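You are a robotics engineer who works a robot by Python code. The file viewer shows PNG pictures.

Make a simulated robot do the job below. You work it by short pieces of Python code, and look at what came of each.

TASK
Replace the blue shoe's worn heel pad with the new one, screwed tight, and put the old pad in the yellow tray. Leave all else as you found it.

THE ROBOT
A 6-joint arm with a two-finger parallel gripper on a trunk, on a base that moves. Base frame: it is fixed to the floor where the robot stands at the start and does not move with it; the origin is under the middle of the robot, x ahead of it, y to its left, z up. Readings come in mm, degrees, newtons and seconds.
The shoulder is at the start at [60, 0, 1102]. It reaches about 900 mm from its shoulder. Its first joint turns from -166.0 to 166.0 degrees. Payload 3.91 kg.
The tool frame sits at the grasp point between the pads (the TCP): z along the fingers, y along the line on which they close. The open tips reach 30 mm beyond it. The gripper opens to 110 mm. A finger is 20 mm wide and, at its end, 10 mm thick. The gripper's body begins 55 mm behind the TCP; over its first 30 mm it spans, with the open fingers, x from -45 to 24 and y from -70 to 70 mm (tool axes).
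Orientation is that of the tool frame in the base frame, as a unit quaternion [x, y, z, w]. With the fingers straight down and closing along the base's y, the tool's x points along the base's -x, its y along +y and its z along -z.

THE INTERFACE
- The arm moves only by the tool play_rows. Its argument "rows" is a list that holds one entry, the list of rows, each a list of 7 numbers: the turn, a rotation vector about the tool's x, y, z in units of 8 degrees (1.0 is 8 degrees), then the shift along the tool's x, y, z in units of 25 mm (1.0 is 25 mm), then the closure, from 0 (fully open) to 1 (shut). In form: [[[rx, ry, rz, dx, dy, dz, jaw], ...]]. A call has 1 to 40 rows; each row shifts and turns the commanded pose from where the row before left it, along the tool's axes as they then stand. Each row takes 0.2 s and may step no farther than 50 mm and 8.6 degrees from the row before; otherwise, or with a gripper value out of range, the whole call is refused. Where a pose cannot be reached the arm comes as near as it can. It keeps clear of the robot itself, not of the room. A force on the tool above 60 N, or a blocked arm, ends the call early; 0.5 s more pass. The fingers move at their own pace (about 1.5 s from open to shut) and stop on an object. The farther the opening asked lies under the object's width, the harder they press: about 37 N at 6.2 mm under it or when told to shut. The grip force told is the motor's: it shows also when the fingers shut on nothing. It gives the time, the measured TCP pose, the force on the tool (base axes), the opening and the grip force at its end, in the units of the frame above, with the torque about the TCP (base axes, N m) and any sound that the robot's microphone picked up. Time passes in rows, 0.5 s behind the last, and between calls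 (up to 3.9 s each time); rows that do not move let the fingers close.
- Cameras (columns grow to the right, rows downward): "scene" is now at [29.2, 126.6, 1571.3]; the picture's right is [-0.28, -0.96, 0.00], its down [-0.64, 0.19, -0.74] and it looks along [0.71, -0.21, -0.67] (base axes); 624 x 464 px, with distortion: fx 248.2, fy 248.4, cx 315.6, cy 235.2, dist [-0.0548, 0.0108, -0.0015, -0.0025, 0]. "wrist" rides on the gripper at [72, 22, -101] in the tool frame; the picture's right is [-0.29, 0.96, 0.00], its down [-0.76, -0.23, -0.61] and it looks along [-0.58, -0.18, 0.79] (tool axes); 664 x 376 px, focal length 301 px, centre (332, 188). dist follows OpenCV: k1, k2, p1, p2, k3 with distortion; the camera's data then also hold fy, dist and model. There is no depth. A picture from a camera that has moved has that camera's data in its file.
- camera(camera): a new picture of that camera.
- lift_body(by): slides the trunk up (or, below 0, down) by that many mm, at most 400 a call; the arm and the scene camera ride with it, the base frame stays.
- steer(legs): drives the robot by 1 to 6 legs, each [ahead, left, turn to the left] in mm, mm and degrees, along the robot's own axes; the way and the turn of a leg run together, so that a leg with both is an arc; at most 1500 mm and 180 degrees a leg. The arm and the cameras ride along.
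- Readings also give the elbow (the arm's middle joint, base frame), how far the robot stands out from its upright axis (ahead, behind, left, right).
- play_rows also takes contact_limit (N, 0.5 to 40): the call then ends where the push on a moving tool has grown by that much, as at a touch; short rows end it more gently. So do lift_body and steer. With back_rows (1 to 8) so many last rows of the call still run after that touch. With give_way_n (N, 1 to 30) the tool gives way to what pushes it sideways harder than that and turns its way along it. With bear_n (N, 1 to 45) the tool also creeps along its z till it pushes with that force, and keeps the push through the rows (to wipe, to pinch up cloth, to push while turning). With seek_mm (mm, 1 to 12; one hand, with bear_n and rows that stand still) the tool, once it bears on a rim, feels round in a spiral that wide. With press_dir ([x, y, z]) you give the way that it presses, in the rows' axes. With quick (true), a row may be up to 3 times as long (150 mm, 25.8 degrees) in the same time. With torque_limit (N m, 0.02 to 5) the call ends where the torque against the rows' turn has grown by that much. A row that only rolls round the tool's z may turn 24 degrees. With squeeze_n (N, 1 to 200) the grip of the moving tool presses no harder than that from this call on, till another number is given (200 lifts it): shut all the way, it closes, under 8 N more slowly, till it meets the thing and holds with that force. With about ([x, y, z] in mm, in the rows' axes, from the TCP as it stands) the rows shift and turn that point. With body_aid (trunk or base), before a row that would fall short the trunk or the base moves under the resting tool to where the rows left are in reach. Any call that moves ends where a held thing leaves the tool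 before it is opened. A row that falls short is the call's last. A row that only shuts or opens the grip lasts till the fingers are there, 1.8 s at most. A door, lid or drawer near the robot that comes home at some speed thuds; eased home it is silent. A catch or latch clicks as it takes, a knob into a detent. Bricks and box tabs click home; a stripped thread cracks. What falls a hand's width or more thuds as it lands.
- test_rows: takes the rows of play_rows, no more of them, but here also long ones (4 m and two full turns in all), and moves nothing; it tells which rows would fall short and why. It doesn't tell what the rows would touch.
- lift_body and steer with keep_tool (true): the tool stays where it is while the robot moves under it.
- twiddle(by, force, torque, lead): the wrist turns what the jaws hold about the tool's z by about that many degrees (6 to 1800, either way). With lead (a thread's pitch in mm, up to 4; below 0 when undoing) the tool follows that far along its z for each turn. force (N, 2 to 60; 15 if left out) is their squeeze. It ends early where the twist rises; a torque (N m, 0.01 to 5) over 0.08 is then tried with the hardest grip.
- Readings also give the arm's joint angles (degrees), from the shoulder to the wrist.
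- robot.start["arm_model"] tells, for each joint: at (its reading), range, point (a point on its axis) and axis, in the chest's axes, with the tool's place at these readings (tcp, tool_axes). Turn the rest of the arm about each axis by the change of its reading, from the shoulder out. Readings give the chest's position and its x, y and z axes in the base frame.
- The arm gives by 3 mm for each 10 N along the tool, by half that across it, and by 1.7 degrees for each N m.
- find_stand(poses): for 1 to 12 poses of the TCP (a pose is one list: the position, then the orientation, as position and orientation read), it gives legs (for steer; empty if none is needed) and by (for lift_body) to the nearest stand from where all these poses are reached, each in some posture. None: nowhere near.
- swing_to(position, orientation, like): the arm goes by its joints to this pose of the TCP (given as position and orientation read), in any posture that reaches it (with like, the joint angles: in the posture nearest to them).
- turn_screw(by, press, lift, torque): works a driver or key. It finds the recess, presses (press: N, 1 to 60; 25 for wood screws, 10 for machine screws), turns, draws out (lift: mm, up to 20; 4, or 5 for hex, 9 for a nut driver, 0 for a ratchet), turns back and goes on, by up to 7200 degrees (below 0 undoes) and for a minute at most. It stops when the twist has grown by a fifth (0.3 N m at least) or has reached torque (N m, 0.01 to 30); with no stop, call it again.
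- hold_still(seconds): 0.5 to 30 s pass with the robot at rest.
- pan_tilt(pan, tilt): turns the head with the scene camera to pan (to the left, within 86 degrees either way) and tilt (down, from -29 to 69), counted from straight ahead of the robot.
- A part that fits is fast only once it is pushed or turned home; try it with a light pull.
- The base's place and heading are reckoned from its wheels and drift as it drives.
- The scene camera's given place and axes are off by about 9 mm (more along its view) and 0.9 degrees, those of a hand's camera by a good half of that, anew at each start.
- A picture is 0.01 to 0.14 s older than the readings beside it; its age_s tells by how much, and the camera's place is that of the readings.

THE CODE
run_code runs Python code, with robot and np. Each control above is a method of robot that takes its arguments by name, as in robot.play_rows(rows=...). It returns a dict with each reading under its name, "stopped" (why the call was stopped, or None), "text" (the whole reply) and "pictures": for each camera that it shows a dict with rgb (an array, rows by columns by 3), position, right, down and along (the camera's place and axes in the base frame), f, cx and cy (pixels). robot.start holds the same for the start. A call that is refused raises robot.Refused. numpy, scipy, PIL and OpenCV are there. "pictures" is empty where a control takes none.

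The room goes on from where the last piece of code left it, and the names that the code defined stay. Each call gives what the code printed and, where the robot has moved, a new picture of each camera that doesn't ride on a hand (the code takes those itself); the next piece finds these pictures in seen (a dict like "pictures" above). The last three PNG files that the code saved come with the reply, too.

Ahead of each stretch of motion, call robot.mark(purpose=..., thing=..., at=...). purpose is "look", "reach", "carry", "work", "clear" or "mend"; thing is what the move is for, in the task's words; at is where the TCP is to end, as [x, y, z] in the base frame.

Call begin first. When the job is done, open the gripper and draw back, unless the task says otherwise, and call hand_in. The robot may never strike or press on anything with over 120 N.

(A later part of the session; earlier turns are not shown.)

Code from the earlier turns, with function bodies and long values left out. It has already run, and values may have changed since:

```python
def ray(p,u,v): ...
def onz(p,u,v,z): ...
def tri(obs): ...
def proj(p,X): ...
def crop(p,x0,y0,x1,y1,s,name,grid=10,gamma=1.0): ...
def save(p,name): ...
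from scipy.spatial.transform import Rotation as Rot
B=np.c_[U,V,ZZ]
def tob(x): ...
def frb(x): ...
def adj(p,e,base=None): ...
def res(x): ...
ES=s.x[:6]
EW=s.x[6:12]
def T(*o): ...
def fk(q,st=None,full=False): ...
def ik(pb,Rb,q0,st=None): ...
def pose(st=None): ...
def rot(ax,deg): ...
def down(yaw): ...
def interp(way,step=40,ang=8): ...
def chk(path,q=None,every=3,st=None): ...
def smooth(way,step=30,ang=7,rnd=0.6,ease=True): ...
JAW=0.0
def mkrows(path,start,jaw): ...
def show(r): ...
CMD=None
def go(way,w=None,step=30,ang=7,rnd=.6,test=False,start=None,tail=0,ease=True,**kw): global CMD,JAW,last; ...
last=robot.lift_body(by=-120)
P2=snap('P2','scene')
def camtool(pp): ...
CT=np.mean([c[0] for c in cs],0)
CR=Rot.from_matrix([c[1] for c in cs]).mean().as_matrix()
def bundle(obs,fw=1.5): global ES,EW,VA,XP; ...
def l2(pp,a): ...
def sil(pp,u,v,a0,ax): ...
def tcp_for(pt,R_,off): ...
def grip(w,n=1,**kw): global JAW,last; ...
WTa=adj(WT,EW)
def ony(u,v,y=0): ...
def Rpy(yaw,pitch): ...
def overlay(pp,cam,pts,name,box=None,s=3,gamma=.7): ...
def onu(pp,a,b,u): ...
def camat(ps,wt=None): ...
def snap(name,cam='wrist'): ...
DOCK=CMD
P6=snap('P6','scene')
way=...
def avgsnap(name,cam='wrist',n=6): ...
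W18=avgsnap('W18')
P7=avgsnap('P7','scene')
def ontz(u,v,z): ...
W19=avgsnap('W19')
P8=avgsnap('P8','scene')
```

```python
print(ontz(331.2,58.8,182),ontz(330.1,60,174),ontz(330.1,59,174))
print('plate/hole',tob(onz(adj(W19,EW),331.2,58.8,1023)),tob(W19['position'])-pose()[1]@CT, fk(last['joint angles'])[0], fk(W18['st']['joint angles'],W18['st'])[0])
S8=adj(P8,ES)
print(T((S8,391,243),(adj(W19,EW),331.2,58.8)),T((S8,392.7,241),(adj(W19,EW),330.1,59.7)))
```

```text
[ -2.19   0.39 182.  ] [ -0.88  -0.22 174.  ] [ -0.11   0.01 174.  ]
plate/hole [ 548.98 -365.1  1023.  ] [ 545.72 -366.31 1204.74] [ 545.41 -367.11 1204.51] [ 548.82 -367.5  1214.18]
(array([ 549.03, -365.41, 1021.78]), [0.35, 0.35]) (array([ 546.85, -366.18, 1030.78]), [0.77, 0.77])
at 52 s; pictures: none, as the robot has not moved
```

```python
go([([549.8,-365.1,1204],Rpy(0,0))],start=CMD,step=5)
W20=avgsnap('W20');crop(W20,310,35,350,95,12,'a.png',5,0.8)
```

```text
t 52.7 p [ 547.72 -366.66 1203.1 ] z [  0.3   0.2 -57.3] yaw -0.2 F [ 1.29 -1.26 -0.6 ] T [-0.03  0.01  0.02] w 29.3 g 37.0 q [29.2, 11.1, 0.0, 63.0, 0.4, 105.6, -28.4] stop None
{"joints allow a turn about the tool's z of": [200.0, -140.0]}
  err [-2.08 -1.56 -0.9 ] [ 0.17 -0.27 -0.2 ]
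at 53 s; pictures: scene, W20.png, a.png
```

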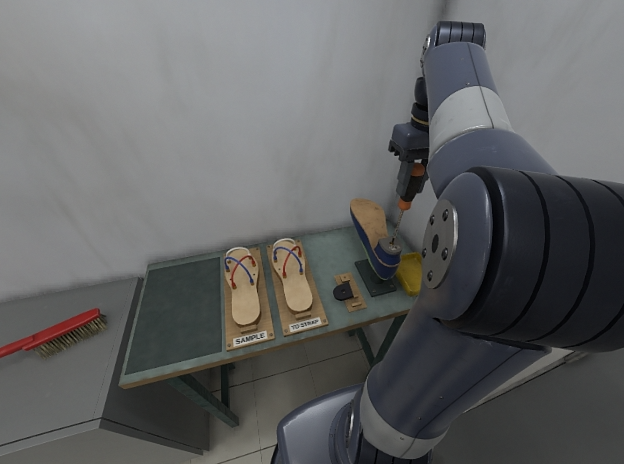

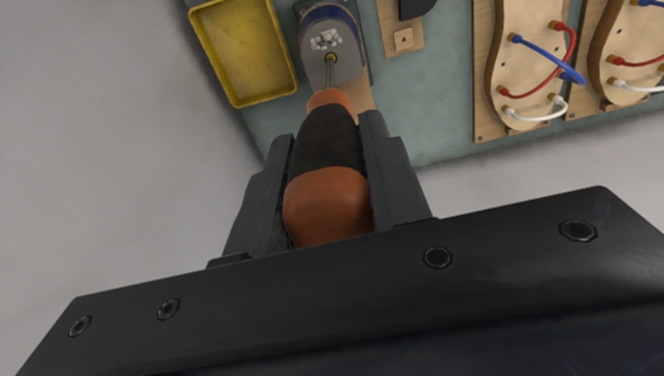

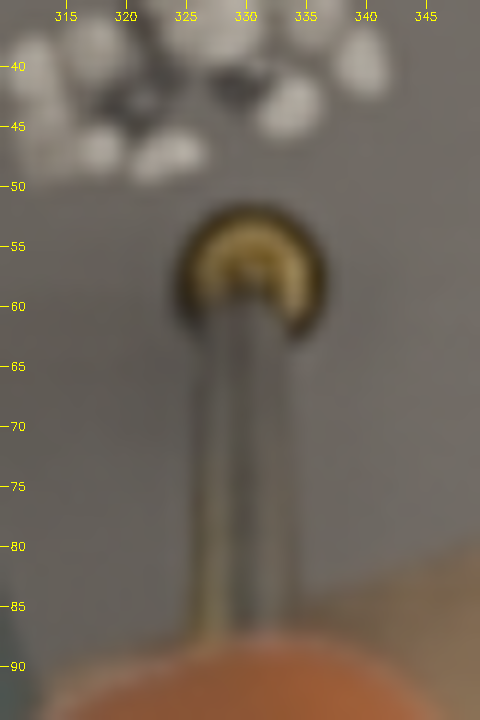

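```python
SCREWCMD=CMD
robot.mark(purpose='work',thing="heel pad's screw: undo",at=frb([548,-366,1200]).tolist())
last=robot.turn_screw(by=-1800,press=10,lift=5);print(last['text']);show(last)
W21=avgsnap('W21');P9=avgsnap('P9','scene')
crop(W21,290,10,370,100,10,'a.png',5,0.8);crop(P9,375,210,420,255,16,'b.png',5,0.8)
```

```text
time: 111.8
position: [650.1, -101.1, 1202.5]
orientation: [0.851, -0.526, -0.004, -0.003]
ft_force: [-0.3, -0.7, -1.7]
wrist_torque: [0.02, 0.02, 0.01]
gripper_width: 29.3
gripper_force: 37.1
joint angles: [29.0, 11.4, 0.0, 62.7, 0.6, 106.1, -120.2]
elbow: [319.0, -82.7, 1341.9]
trunk travel left (down, up): [-422.0, 168.0]
robot x, y, heading: [225.9, -102.2, 25.2]
stands out: [444.0, 296.0, 296.0, 296.0]
chest position: [224.3, -105.7, 982.0]
chest axes: [[0.9039, 0.4277, -0.0004], [-0.4277, 0.9039, -0.0001], [0.0003, 0.0002, 1.0]]
head pan, tilt: [-16.5, 42.0]
turned: -719.0
t 111.8 p [ 547.74 -364.46 1202.5 ] z [  0.    0.6 -57.3] yaw 91.8 F [-0.57 -0.51 -1.7 ] T [0.03 0.01 0.01] w 29.3 g 37.1 q [29.0, 11.4, 0.0, 62.7, 0.6, 106.1, -120.2] stop None
{'turned': -719.0}
at 112 s; pictures: scene, P9.png, a.png, b.png
```

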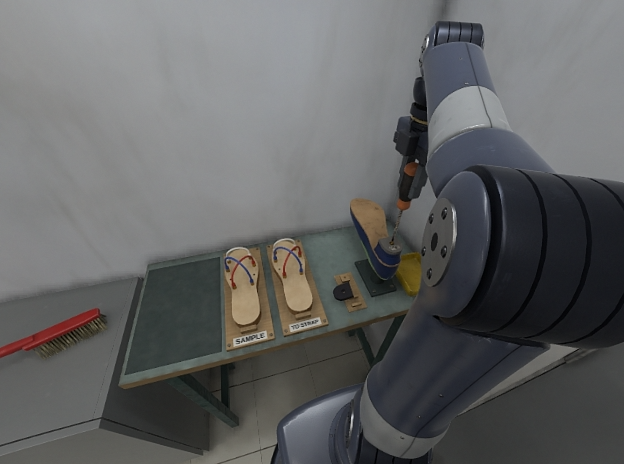

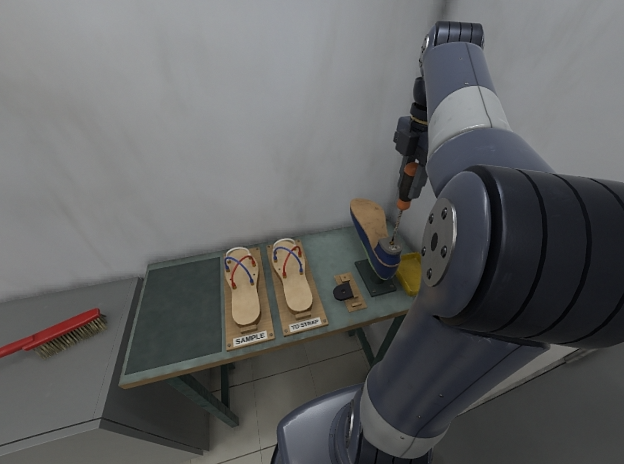

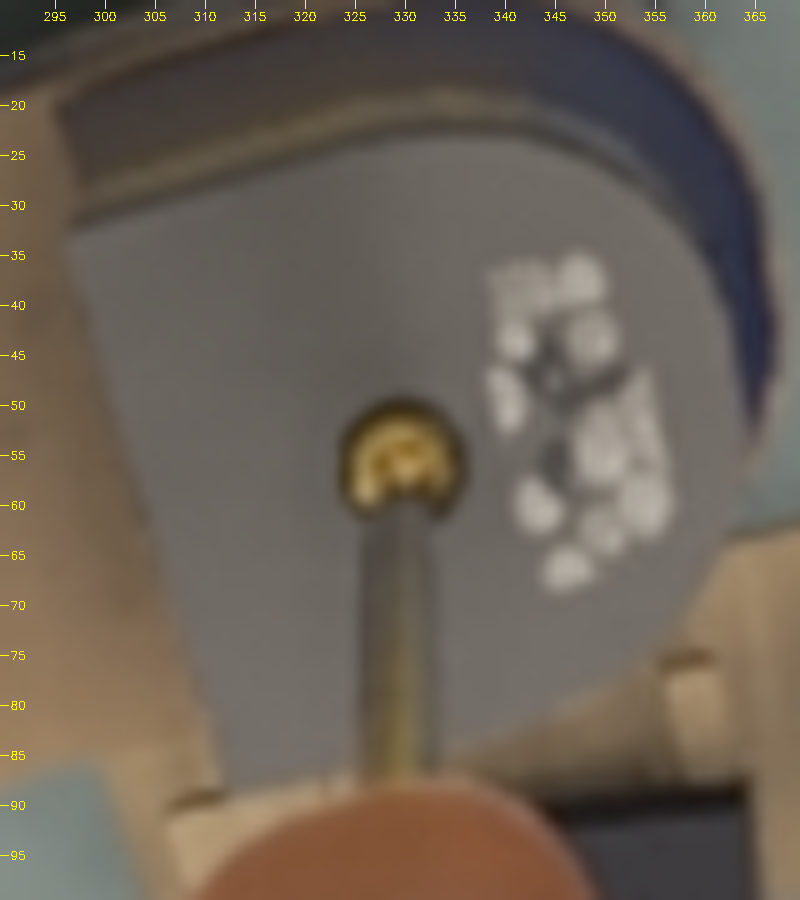

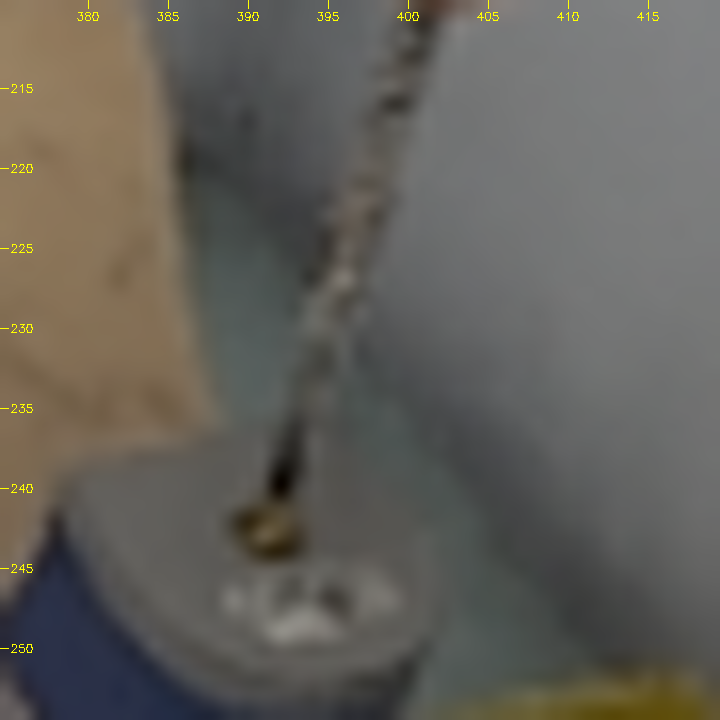

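```python
def rel(d,rv=(0,0,0),**kw):
    global last
    last=robot.play_rows(rows=[[[*(np.array(rv)/8).tolist(),*(np.array(d)/25).tolist(),JAW]]],**kw);show(last)
rel([2,0,0])
last=robot.turn_screw(by=-1800,press=10,lift=5);show(last)
W22=avgsnap('W22');P10=avgsnap('P10','scene')
crop(W22,290,10,370,100,10,'a.png',5,0.8);crop(P10,375,210,420,255,16,'b.png',5,0.8)
```

```text
t 112.6 p [ 548.07 -366.38 1201.9 ] z [  0.    0.6 -57.3] yaw 91.8 F [-0.31 -0.19 -0.9 ] T [0.01 0.02 0.  ] w 29.3 g 37.5 q [29.1, 11.6, 0.0, 62.5, 0.6, 106.1, -120.3] stop None
{"joints allow a turn about the tool's z of": [290.0, -50.0]}
t 167.3 p [ 546.24 -365.31 1204.8 ] z [  0.3   0.8 -57.3] yaw 100.3 F [ 0.24  0.99 -1.5 ] T [-0.    0.01  0.  ] w 29.3 g 36.7 q [29.4, 11.2, 0.0, 62.5, 0.9, 106.3, -129.1] stop None
{'turned': -383.0}
at 167 s; pictures: scene, P10.png, a.png, b.png
```

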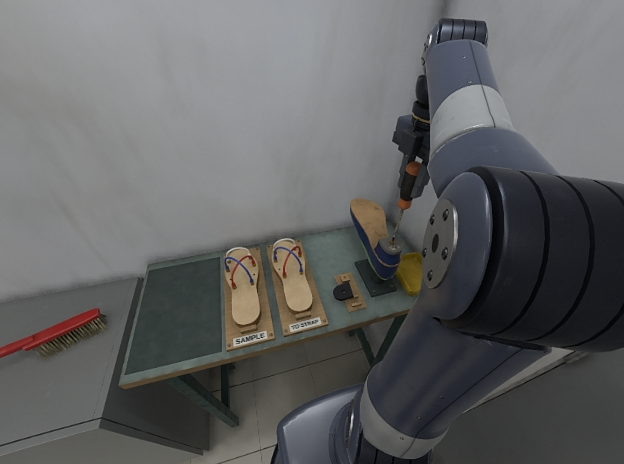

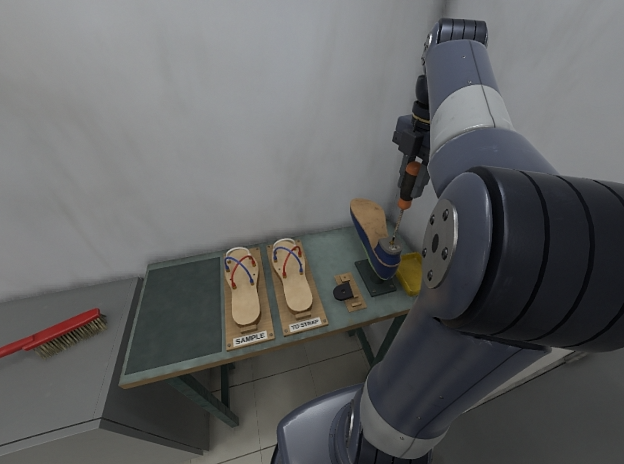

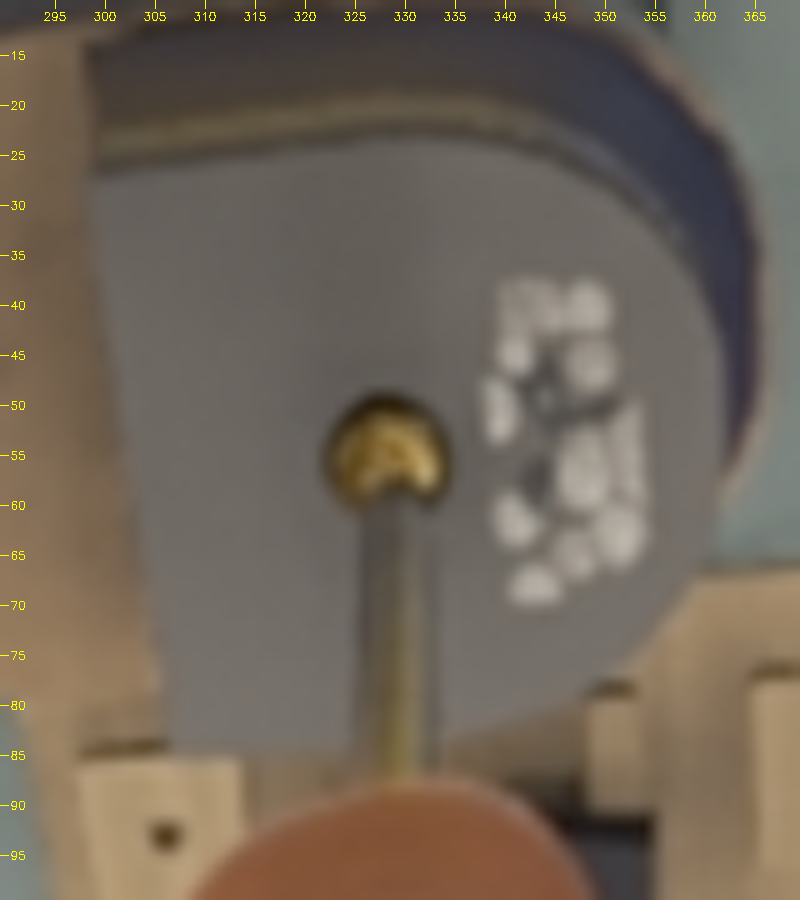

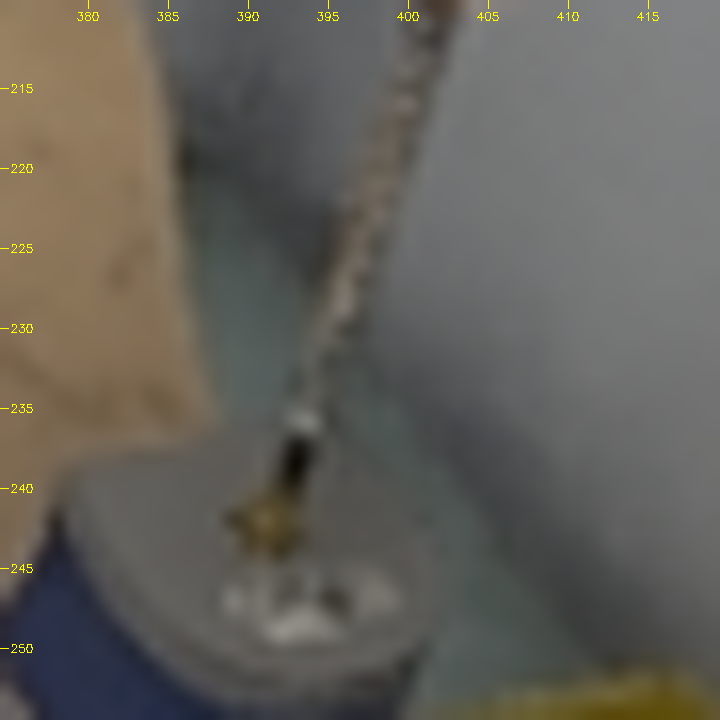

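```python
def est(pp):
    st=pp['st'];p1,R1=pose(st);p3,R3=fk(st['joint angles'],st)
    Rc=B.T@np.c_[pp['right'],pp['down'],pp['along']]@CR.T
    Rm=Rot.from_matrix([R1,Rc,R3]).mean().as_matrix()
    p2=tob(pp['position'])-Rm@np.array([72,22,-101.2])
    return (p1+p2+2*p3)/4,Rm
for nm,pp,a in [('18',W18,(329.8,52.4)),('19',W19,(331.2,58.8)),('20',W20,(330.3,57.6)),('21',W21,(329.8,55.5)),('22',W22,(328.3,55.2))]:
    e=est(pp);print(nm,e[0],tob(onz(camat(e),*a,1022.5)),'tip',e[0]+e[1]@ontz(329.3 if nm>'20' else 330,60,174))
e=est(W22)
tipT=ontz(329.3,60,174);print(tipT)
SC=np.array([548.6,-365.7])
def overscrew(yaw,z): 
    R_=down(yaw);return (np.array([*(SC-(R_@tipT)[:2]),z]),R_)
def roll(deg,per=22,dz=0,**kw):
    global last,CMD
    n=int(np.ceil(abs(deg)/per))
    last=robot.play_rows(rows=[[[0,0,deg/n/8,0,0,0,JAW]]*n],**kw);show(last)
    CMD=(CMD[0],CMD[1]@rot('z',deg))
def rollgo(deg,tg,start,pre=None,per=23,**kw):
    """optional small move, a pure roll, then a small move to tg, all in one call"""
    global last,CMD
    rows=[];cur=start
    if pre is not None: rows+=mkrows([pre],cur,JAW);cur=pre
    n=int(np.ceil(abs(deg)/per));rows+=[[0,0,deg/n/8,0,0,0,JAW]]*n
    cur=(cur[0],cur[1]@rot('z',deg));rows+=mkrows([tg],cur,JAW)
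    last=robot.play_rows(rows=[rows],**kw);CMD=tg;show(last)
rollgo(270,overscrew(-169.7,1204.5),e,pre=overscrew(100.3,1204.8))
W23=avgsnap('W23');crop(W23,290,10,370,100,10,'a.png',5,0.8)
```

```text
18 [ 548.77 -367.23 1214.53] [ 548.88 -366.18 1022.5 ] tip [ 550.53 -366.65 1040.54]
19 [ 545.02 -366.79 1204.79] [ 548.64 -365.7  1022.5 ] tip [ 547.17 -366.4  1030.81]
20 [ 547.56 -366.98 1203.32] [ 549.24 -366.33 1022.5 ] tip [ 549.33 -366.67 1029.32]
21 [ 548.46 -365.05 1202.73] [ 548.52 -364.31 1022.5 ] tip [ 549.47 -362.5  1028.75]
22 [ 546.75 -365.95 1205.26] [ 549.12 -364.37 1022.5 ] tip [ 548.4  -362.71 1031.29]
[ -0.68  -0.87 174.  ]
t 170.5 p [ 549.52 -367.05 1203.9 ] z [  0.    0.1 -57.3] yaw -169.5 F [ 0.59 -0.38 -0.3 ] T [ 0.01  0.02 -0.03] w 29.3 g 36.9 q [28.8, 11.6, 0.0, 62.2, 0.1, 106.2, 141.3] stop None
{"joints allow a turn about the tool's z of": [30.0, -310.0]}
at 171 s; pictures: scene, W23.png, a.png
```

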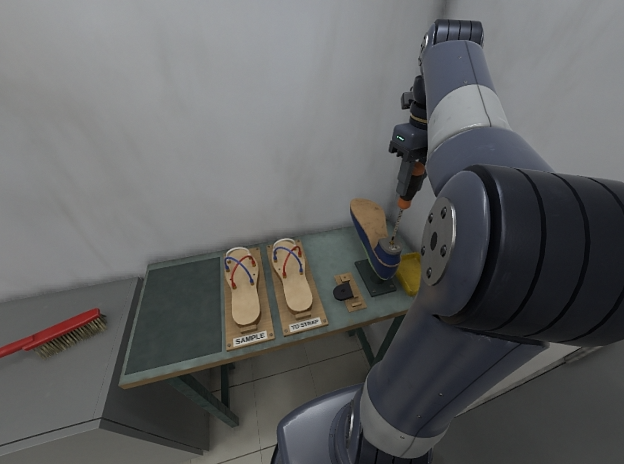

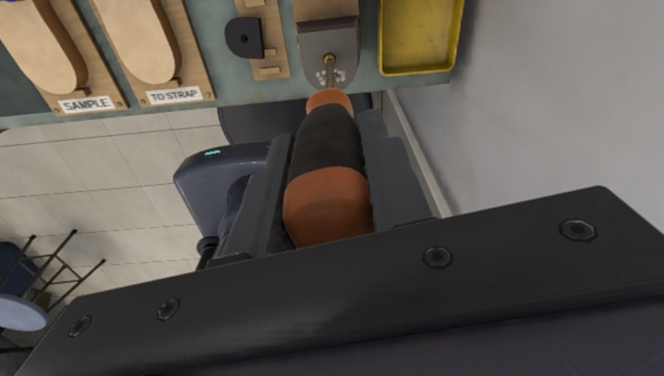

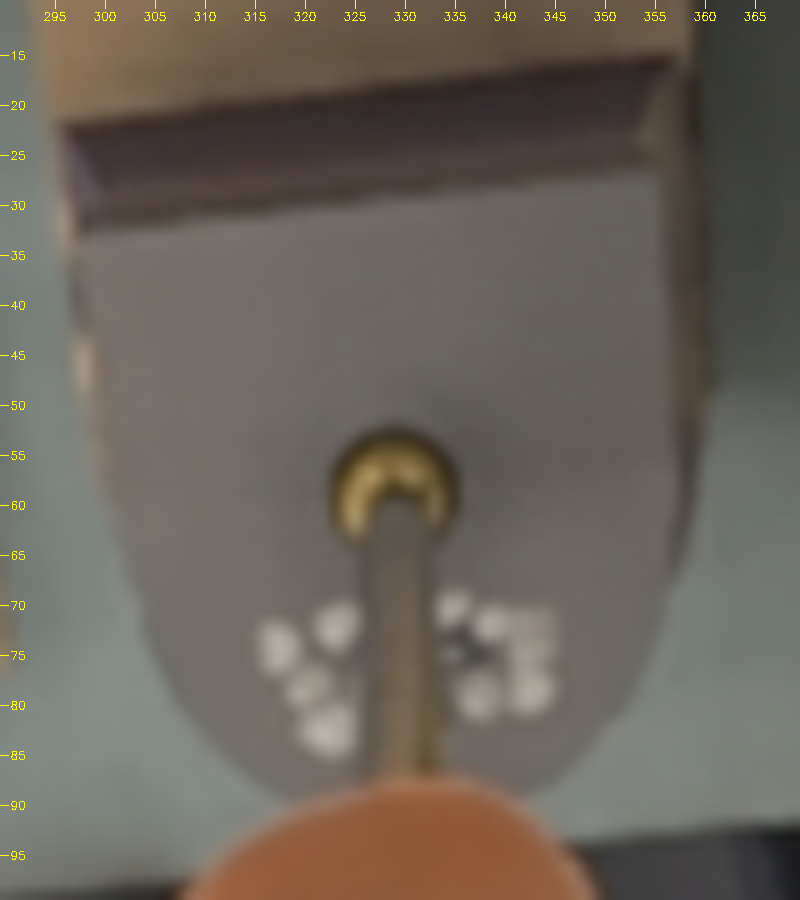

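```python
e=est(W23);print(e[0],tob(onz(camat(e),329,58.6,1022.5)))
SC=np.array([548.1,-365.5])
go([overscrew(-169.7,1192)],start=CMD,step=2,contact_limit=4)
W24=avgsnap('W24');crop(W24,290,10,370,100,10,'a.png',5,0.8);print(est(W24)[0])
```

```text
[ 549.91 -366.49 1204.67] [ 548.09 -365.01 1022.5 ]
t 171.9 p [ 549.19 -366.57 1201.6 ] z [  0.    0.2 -57.3] yaw -169.4 F [-0.52  0.79  0.1 ] T [0.01 0.04 0.03] w 29.3 g 37.1 q [28.9, 11.7, 0.0, 62.6, 0.2, 105.9, 141.1] stop stopped in row 5: the force on the tool changed by as much as was asked; the commanded pose now lies on the row's line, as far along as the tool got
{"joints allow a turn about the tool's z of": [30.0, -310.0], 'stopped in row 5': "the force on the tool changed by as much as was asked; the commanded pose now lies on the row's line, as far along as the tool got"}
  err [ 0.26 -0.33  9.6 ] [ 0.23 -0.03  0.28]
[ 549.51 -366.87 1201.7 ]
at 172 s; pictures: scene, W24.png, a.png
```

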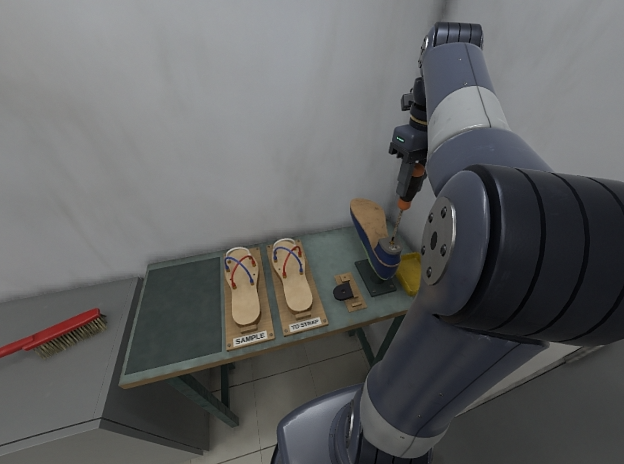

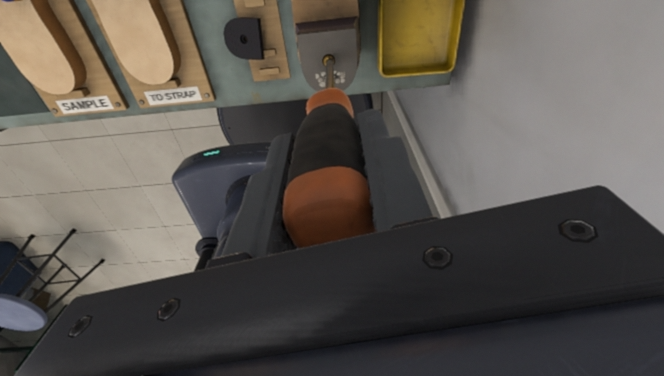

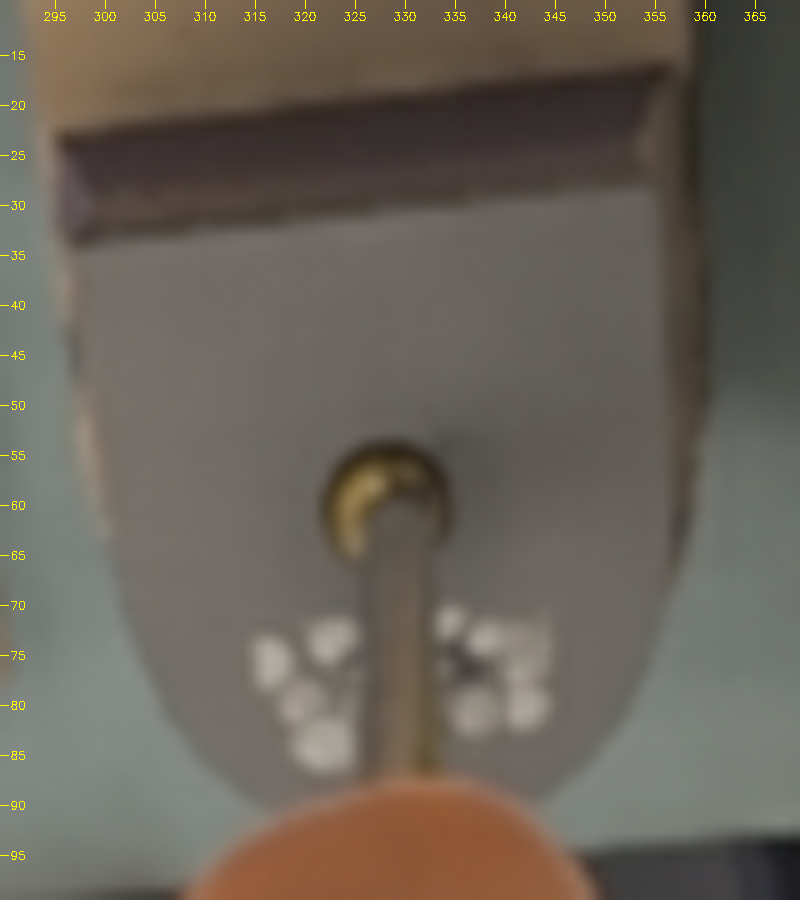

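```python
def stroke(deg,first=(0,0,0),press=6,slow=3,per=22,**kw):
    global last
    sg=np.sign(deg);rest=abs(deg)-10*slow;n=int(np.ceil(rest/per))
    rows=[[0,0,0,*(np.array(first)/25).tolist(),JAW]]+[[0,0,sg*10/8,0,0,0,JAW]]*slow+[[0,0,sg*rest/n/8,0,0,0,JAW]]*n
    last=robot.play_rows(rows=[[list(map(float,x)) for x in rows]],bear_n=press,**kw);show(last)
stroke(-300,(0.3,-0.85,0))
W25=avgsnap('W25');crop(W25,290,10,370,100,10,'a.png',5,0.8);print(est(W25)[0])
P11=avgsnap('P11','scene');crop(P11,375,210,420,255,16,'b.png',5,0.8)
```

```text
t 176.0 p [ 549.64 -365.12 1202.  ] z [ -0.7  -0.2 -57.3] yaw 130.4 F [-0.69 -0.78  5.2 ] T [-0.07  0.26  0.  ] w 29.3 g 36.7 q [28.3, 11.8, 0.0, 62.3, -0.5, 106.4, -158.2] stop None
{"joints allow a turn about the tool's z of": [330.0, -10.0]}
[ 549.82 -365.36 1203.08]
at 176 s; pictures: scene, a.png, P11.png, b.png
```

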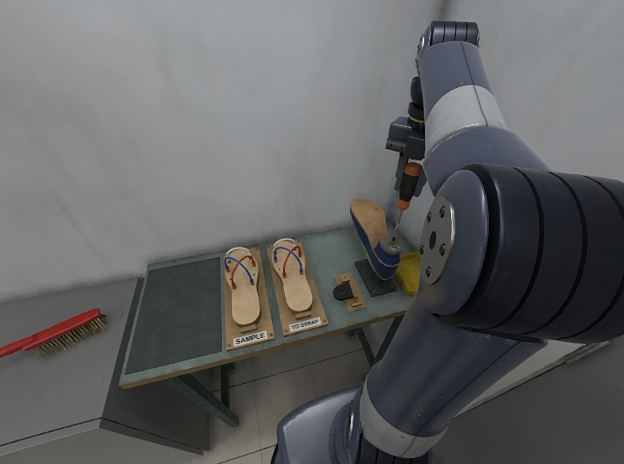

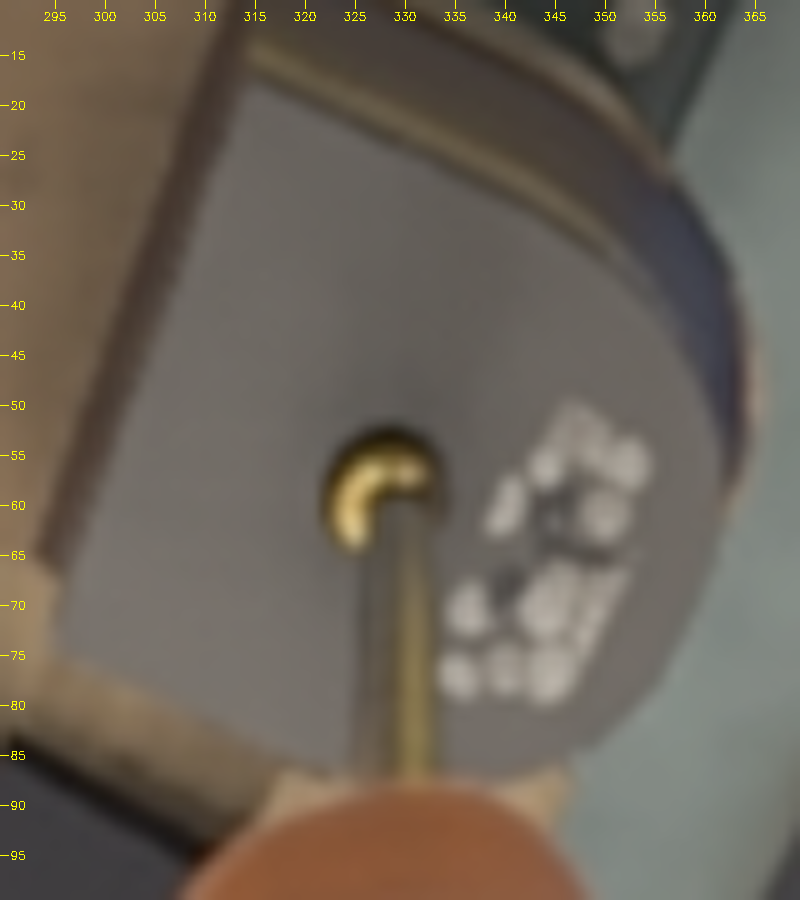

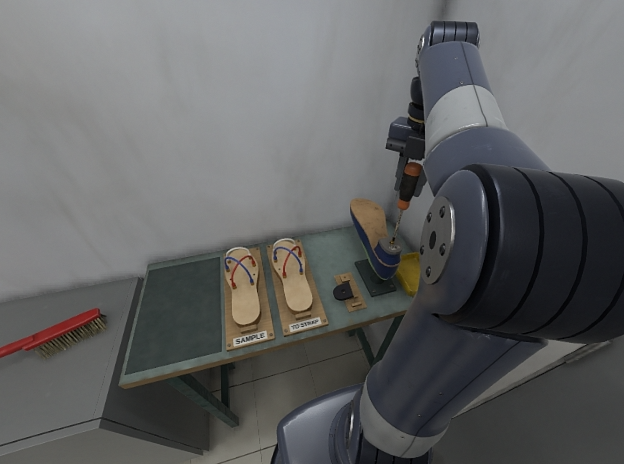

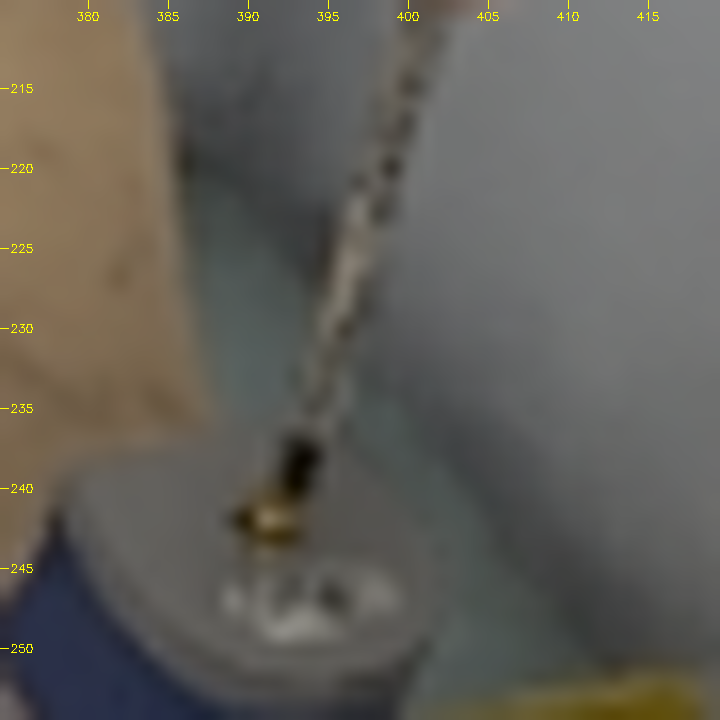

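```python
e=est(W25);print(tob(onz(camat(e),327.8,58.7,1022.5)))
tipT=ontz(329.5,60,176);print(tipT)
# the commanded pose: as before, plus the small shift, turned by the stroke, about 1.8 mm under the measured height
p0,R0=overscrew(-169.7,0);p0=CMD[0]+R0@[0.3,-0.85,0];p0[2]=e[0][2]-1.8
st=(p0,R0@rot('z',-300))
SC=np.array([548.3,-364.5])
rollgo(300,overscrew(-169.7,1205.5),st,pre=(p0+[0,0,5],st[1]))
W26=avgsnap('W26');crop(W26,310,40,350,80,16,'a.png',5,0.8);print(est(W26)[0])
```

```text
[ 548.73 -363.87 1022.5 ]
[ -1.23  -0.86 176.  ]
t 179.6 p [ 550.81 -364.01 1204.2 ] z [ -0.1   0.1 -57.3] yaw -169.5 F [-0.68  0.2  -0.7 ] T [0.03 0.01 0.03] w 29.3 g 37.1 q [28.6, 11.8, 0.0, 61.8, 0.0, 106.5, 141.4] stop None
{"joints allow a turn about the tool's z of": [30.0, -310.0]}
[ 550.84 -365.47 1205.24]
at 180 s; pictures: scene, W26.png, a.png
```

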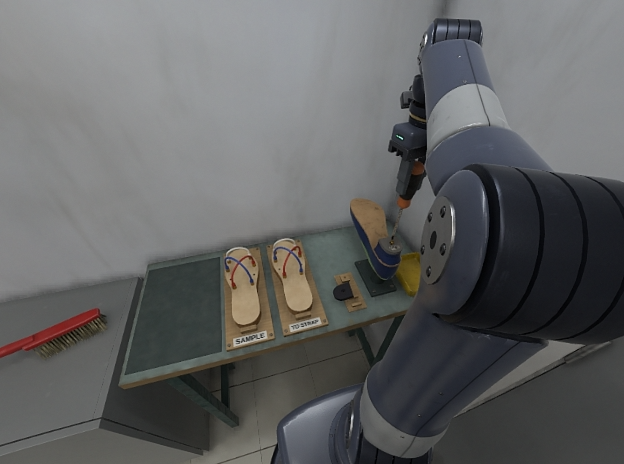

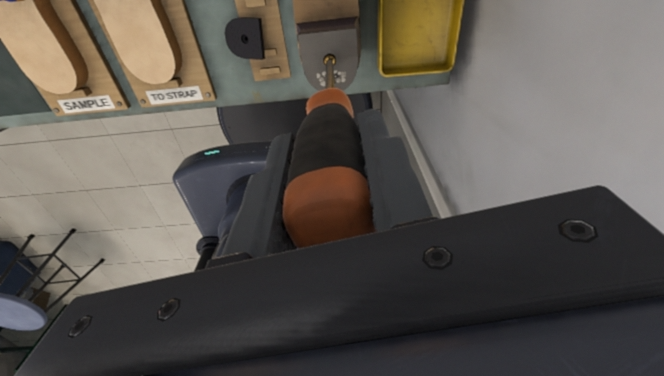

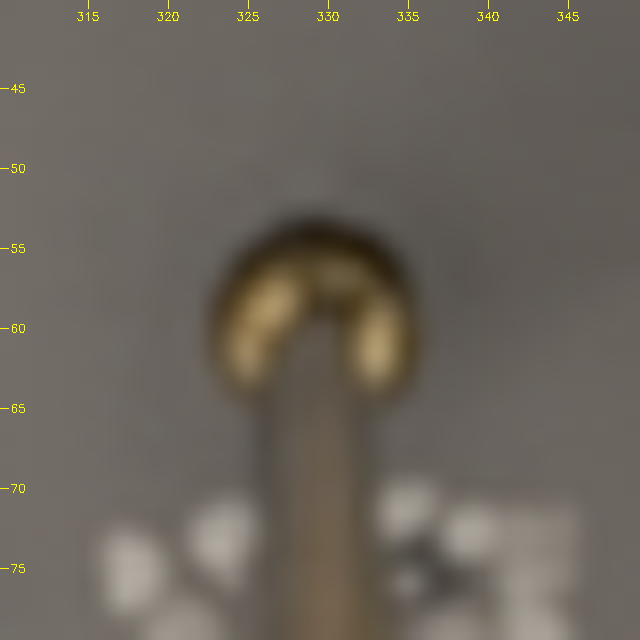

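```python
stroke(-300,(0,0,3.5))
W27=avgsnap('W27');crop(W27,310,40,350,80,16,'a.png',5,0.8);print(est(W27)[0])
P12=avgsnap('P12','scene');crop(P12,375,220,410,255,18,'b.png',5,0.8)
```

```text
t 183.6 p [ 551.22 -364.09 1203.4 ] z [ -0.6  -0.4 -57.3] yaw 130.4 F [-1.85 -0.91  6.3 ] T [-0.09  0.43  0.  ] w 29.3 g 36.3 q [28.0, 11.9, 0.0, 62.1, -0.7, 106.5, -158.1] stop None
{"joints allow a turn about the tool's z of": [330.0, -10.0]}
[ 550.93 -364.33 1203.63]
at 184 s; pictures: scene, a.png, P12.png, b.png
```

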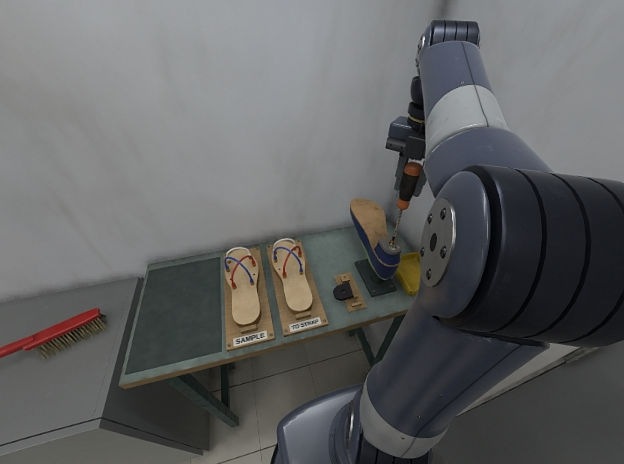

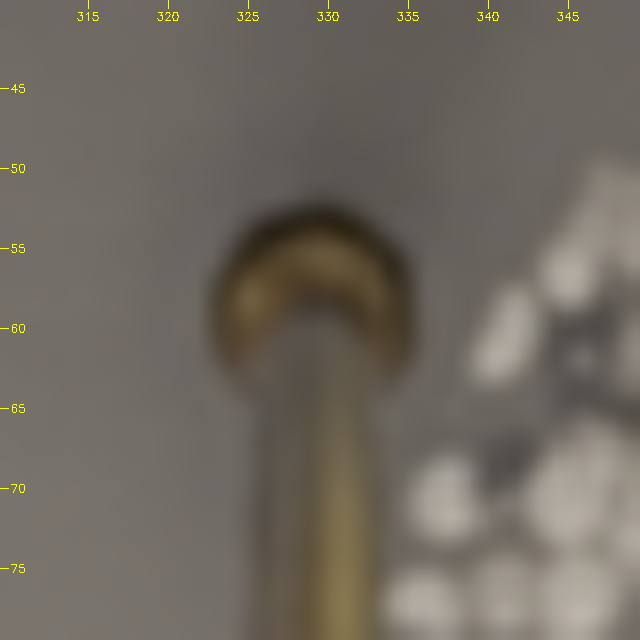

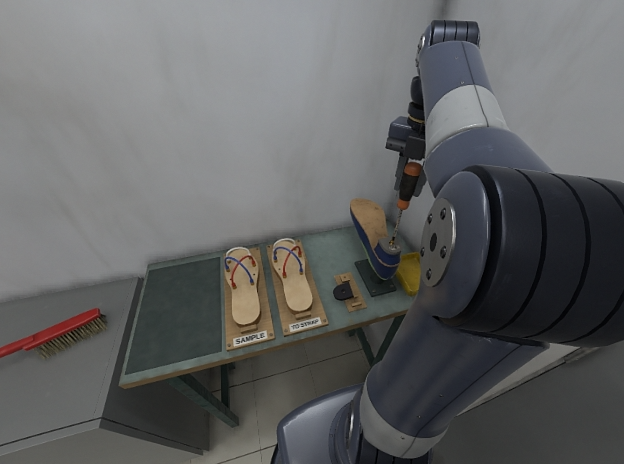

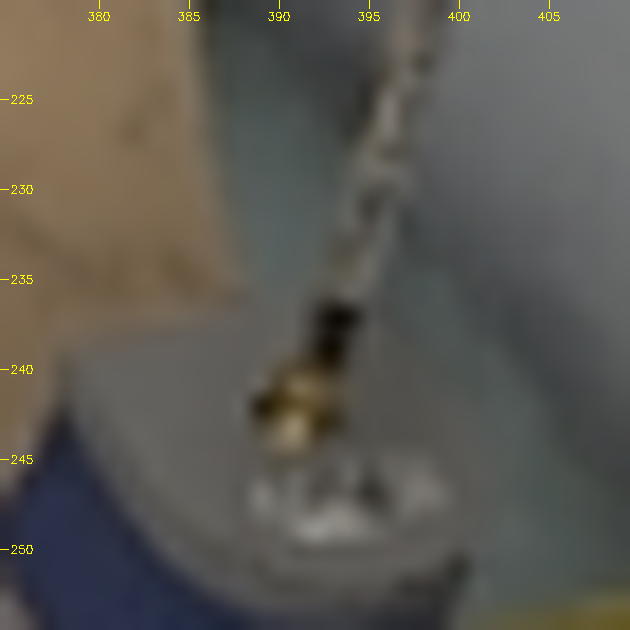

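```python
robot.mark(purpose='carry',thing='screwdriver to the mat',at=frb(DOCK[0]).tolist())
p0=CMD[0].copy();p0[2]=1203.6-2.0
st=(p0,CMD[1]@rot('z',-300))
go([(p0+[0,0,22],st[1])],start=st,step=8)
W28=avgsnap('W28');crop(W28,310,30,350,70,16,'a.png',5,0.8);print(est(W28)[0])
P13=avgsnap('P13','scene');crop(P13,375,220,410,255,18,'b.png',5,0.8)
```

```text
t 184.8 p [ 550.46 -364.29 1225.2 ] z [ -0.3   0.1 -57.3] yaw 130.5 F [ 0.68 -0.43 -1.  ] T [ 0.02 -0.01  0.01] w 29.3 g 37.1 q [28.4, 12.6, 0.0, 57.5, -0.1, 110.1, -158.3] stop None
{"joints allow a turn about the tool's z of": [330.0, -10.0]}
  err [0.8  0.84 1.6 ] [0.12 0.34 0.19]
[ 550.94 -364.95 1225.12]
at 185 s; pictures: scene, a.png, P13.png, b.png
```

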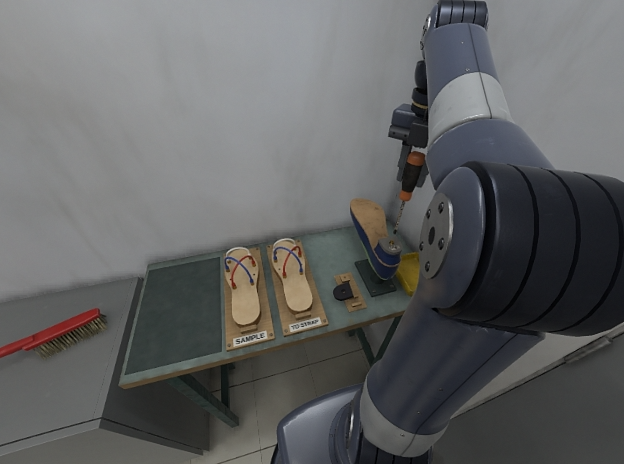

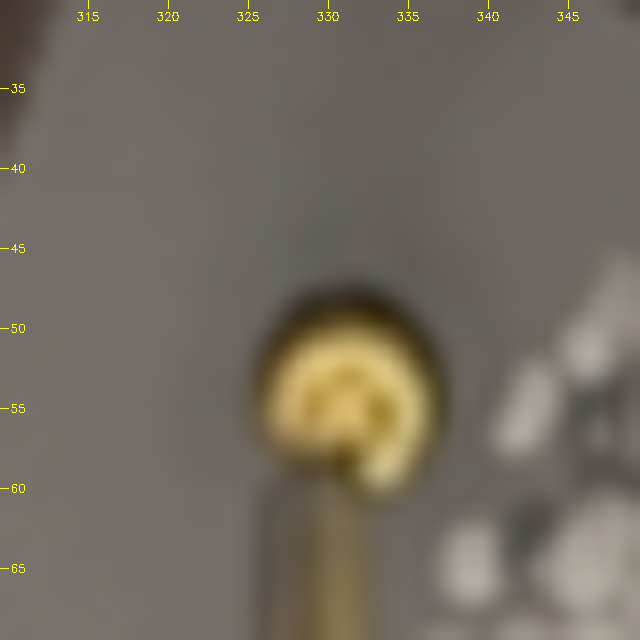

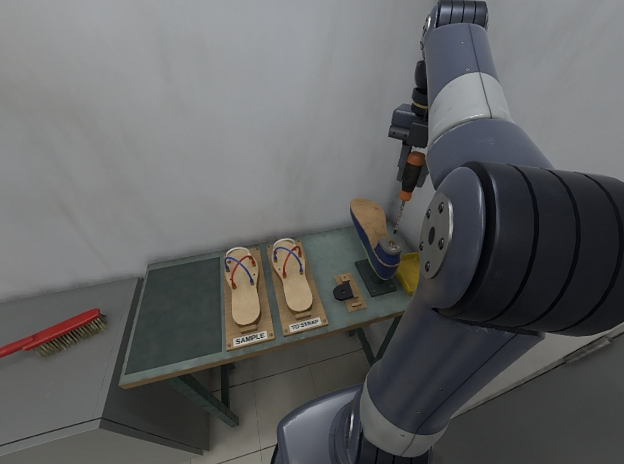

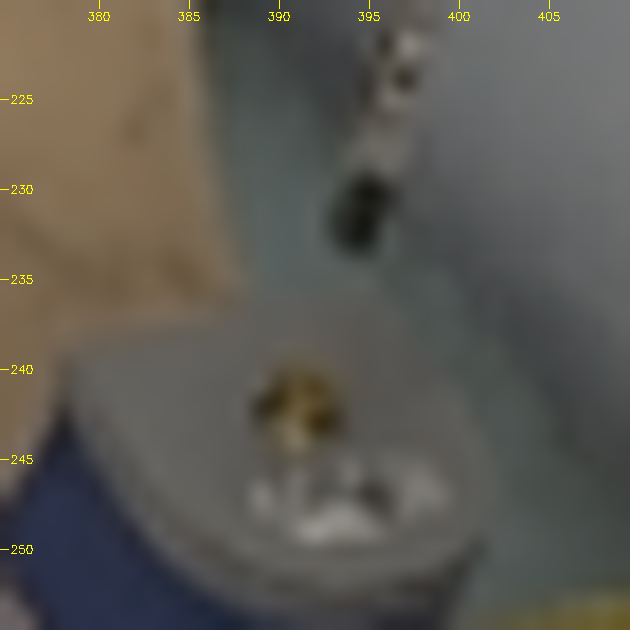

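```python
e=est(W28);st=(e[0]+[0,0.5,0.5],CMD[1])
way=[([535,-250,1222],down(60)),([525,-140,1205],Rpy(10,6)),([500,60,1130],Rpy(0,25)),([480,165,1000],Rpy(0,60)),([479,176,905],Rpy(-1,86)),(DOCK[0]+[0,0,9],DOCK[1])]
go(way,start=st,test=True,step=36,ang=7.8)
go(way,start=st,step=36,ang=7.8)
go([(DOCK[0]+[0,0,-3],DOCK[1])],start=CMD,step=2.5,contact_limit=2.5)
P14=snap('P14','scene');crop(P14,130,280,240,400,7,'b.png',10,0.8)
```

```text
32 every row is in reach
t 192.1 p [480.63 174.05 876.  ] z [57.2 -0.6 -3.4] yaw -0.6 F [ 0.8  -1.14  0.1 ] T [-0.01  0.    0.02] w 29.3 g 37.3 q [-80.7, 55.1, 0.0, 104.8, -96.6, 84.0, 160.0] stop None
{"joints allow a turn about the tool's z of": [10.0, -330.0]}
  err [-0.33 -2.44 -1.06] [-0.09  0.42  0.36]
t 193.8 p [479.12 175.3  869.  ] z [57.2 -0.9 -3. ] yaw -0.9 F [ 0.6  -0.61 -0.7 ] T [-0.01 -0.   -0.04] w 29.3 g 37.0 q [-81.0, 56.6, 0.0, 104.1, -96.2, 84.5, 160.9] stop stopped in row 6: the force on the tool changed by as much as was asked; the commanded pose now lies on the row's line, as far along as the tool got
{"joints allow a turn about the tool's z of": [10.0, -330.0], 'stopped in row 6': "the force on the tool changed by as much as was asked; the commanded pose now lies on the row's line, as far along as the tool got"}
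  err [-1.85 -1.19  3.94] [0.07 0.05 0.12]
at 194 s; pictures: scene, P14.png, b.png
```

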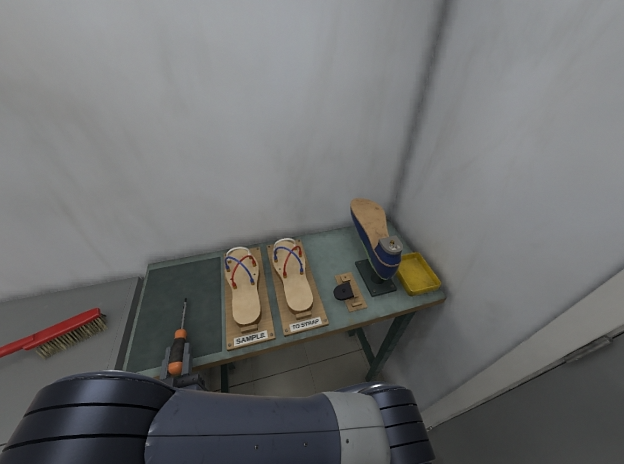

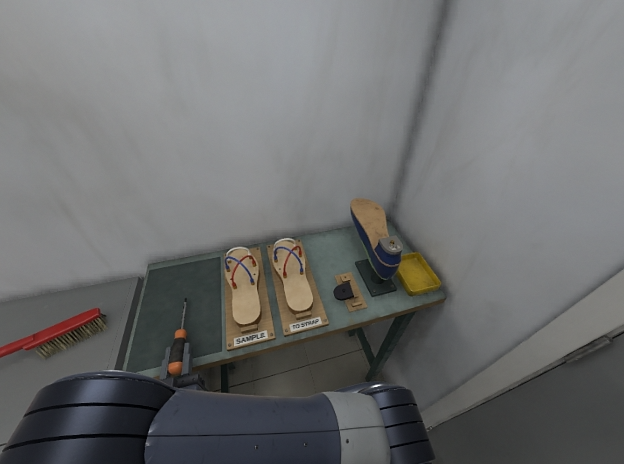

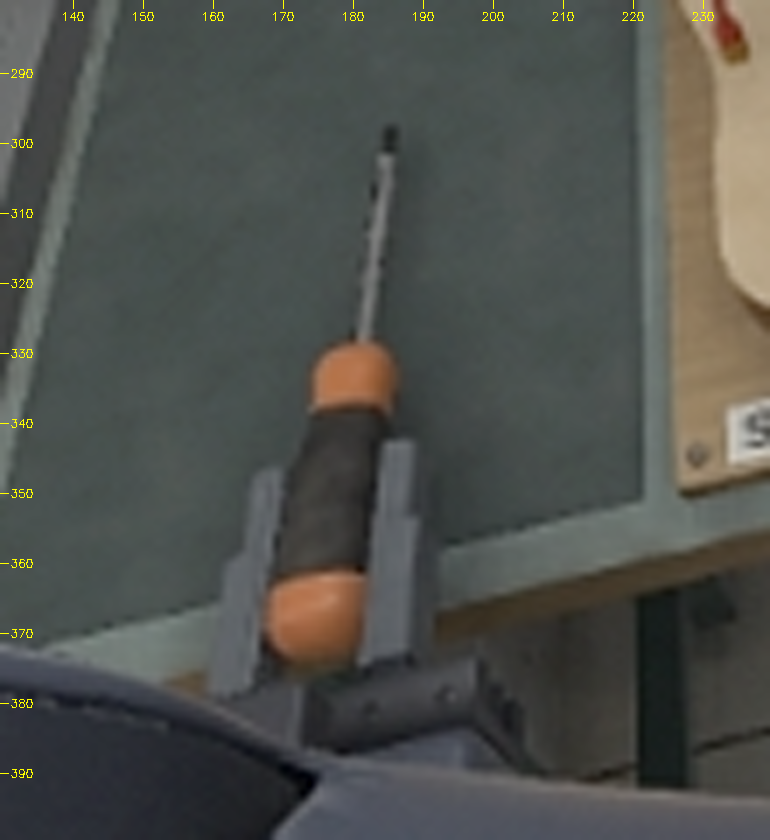

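```python
robot.mark(purpose='clear',thing='screwdriver',at=frb([470,172,930]).tolist())
grip(48)
W29=snap('W29');e=est(W29);DOCK2=e;print(e[0])
robot.mark(purpose='reach',thing="heel pad's screw",at=frb([548.5,-365,1054]).tolist())
way=[([474,175.5,905],Rpy(-1,83)),([478,150,1000],Rpy(-5,50)),([505,-60,1085],Rpy(-25,12)),([540,-280,1095],down(-55)),([548.5,-365,1078],down(-60))]
path=smooth([e]+[(np.array(a,float),b) for a,b in way],38,7.8)
js=np.full(len(path),1-24/110);js[:6]=JAW
rows=mkrows(path,e,js);print(robot.test_rows(rows=[rows])['text'])
last=robot.play_rows(rows=[rows]);JAW=js[-1];CMD=path[-1];show(last)
W30=avgsnap('W30');crop(W30,250,60,410,200,7,'a.png',10,0.8);print(est(W30)[0])
```

```text
t 194.5 p [479.53 175.   868.9 ] z [57.2 -0.8 -3.2] yaw -0.8 F [0.38 0.59 0.2 ] T [-0.01 -0.   -0.03] w 48.0 g 0.0 q [-80.9, 56.6, 0.0, 104.2, -96.2, 84.5, 160.9] stop None
{'mean force': [0.06, -0.41, -0.15], "joints allow a turn about the tool's z of": [10.0, -330.0]}
[479.05 174.62 868.81]
every row is in reach
t 199.7 p [ 547.23 -363.9  1075.1 ] z [ -0.1  -0.1 -57.3] yaw -60.0 F [-0.41 -1.35 -0.2 ] T [0.02 0.   0.  ] w 24.0 g 0.1 q [28.5, 11.1, 0.0, 84.8, -0.1, 84.1, 31.9] stop None
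{"joints allow a turn about the tool's z of": [140.0, -200.0]}
[ 547.36 -363.2  1075.56]
at 200 s; pictures: scene, W29.png, W30.png, a.png
```

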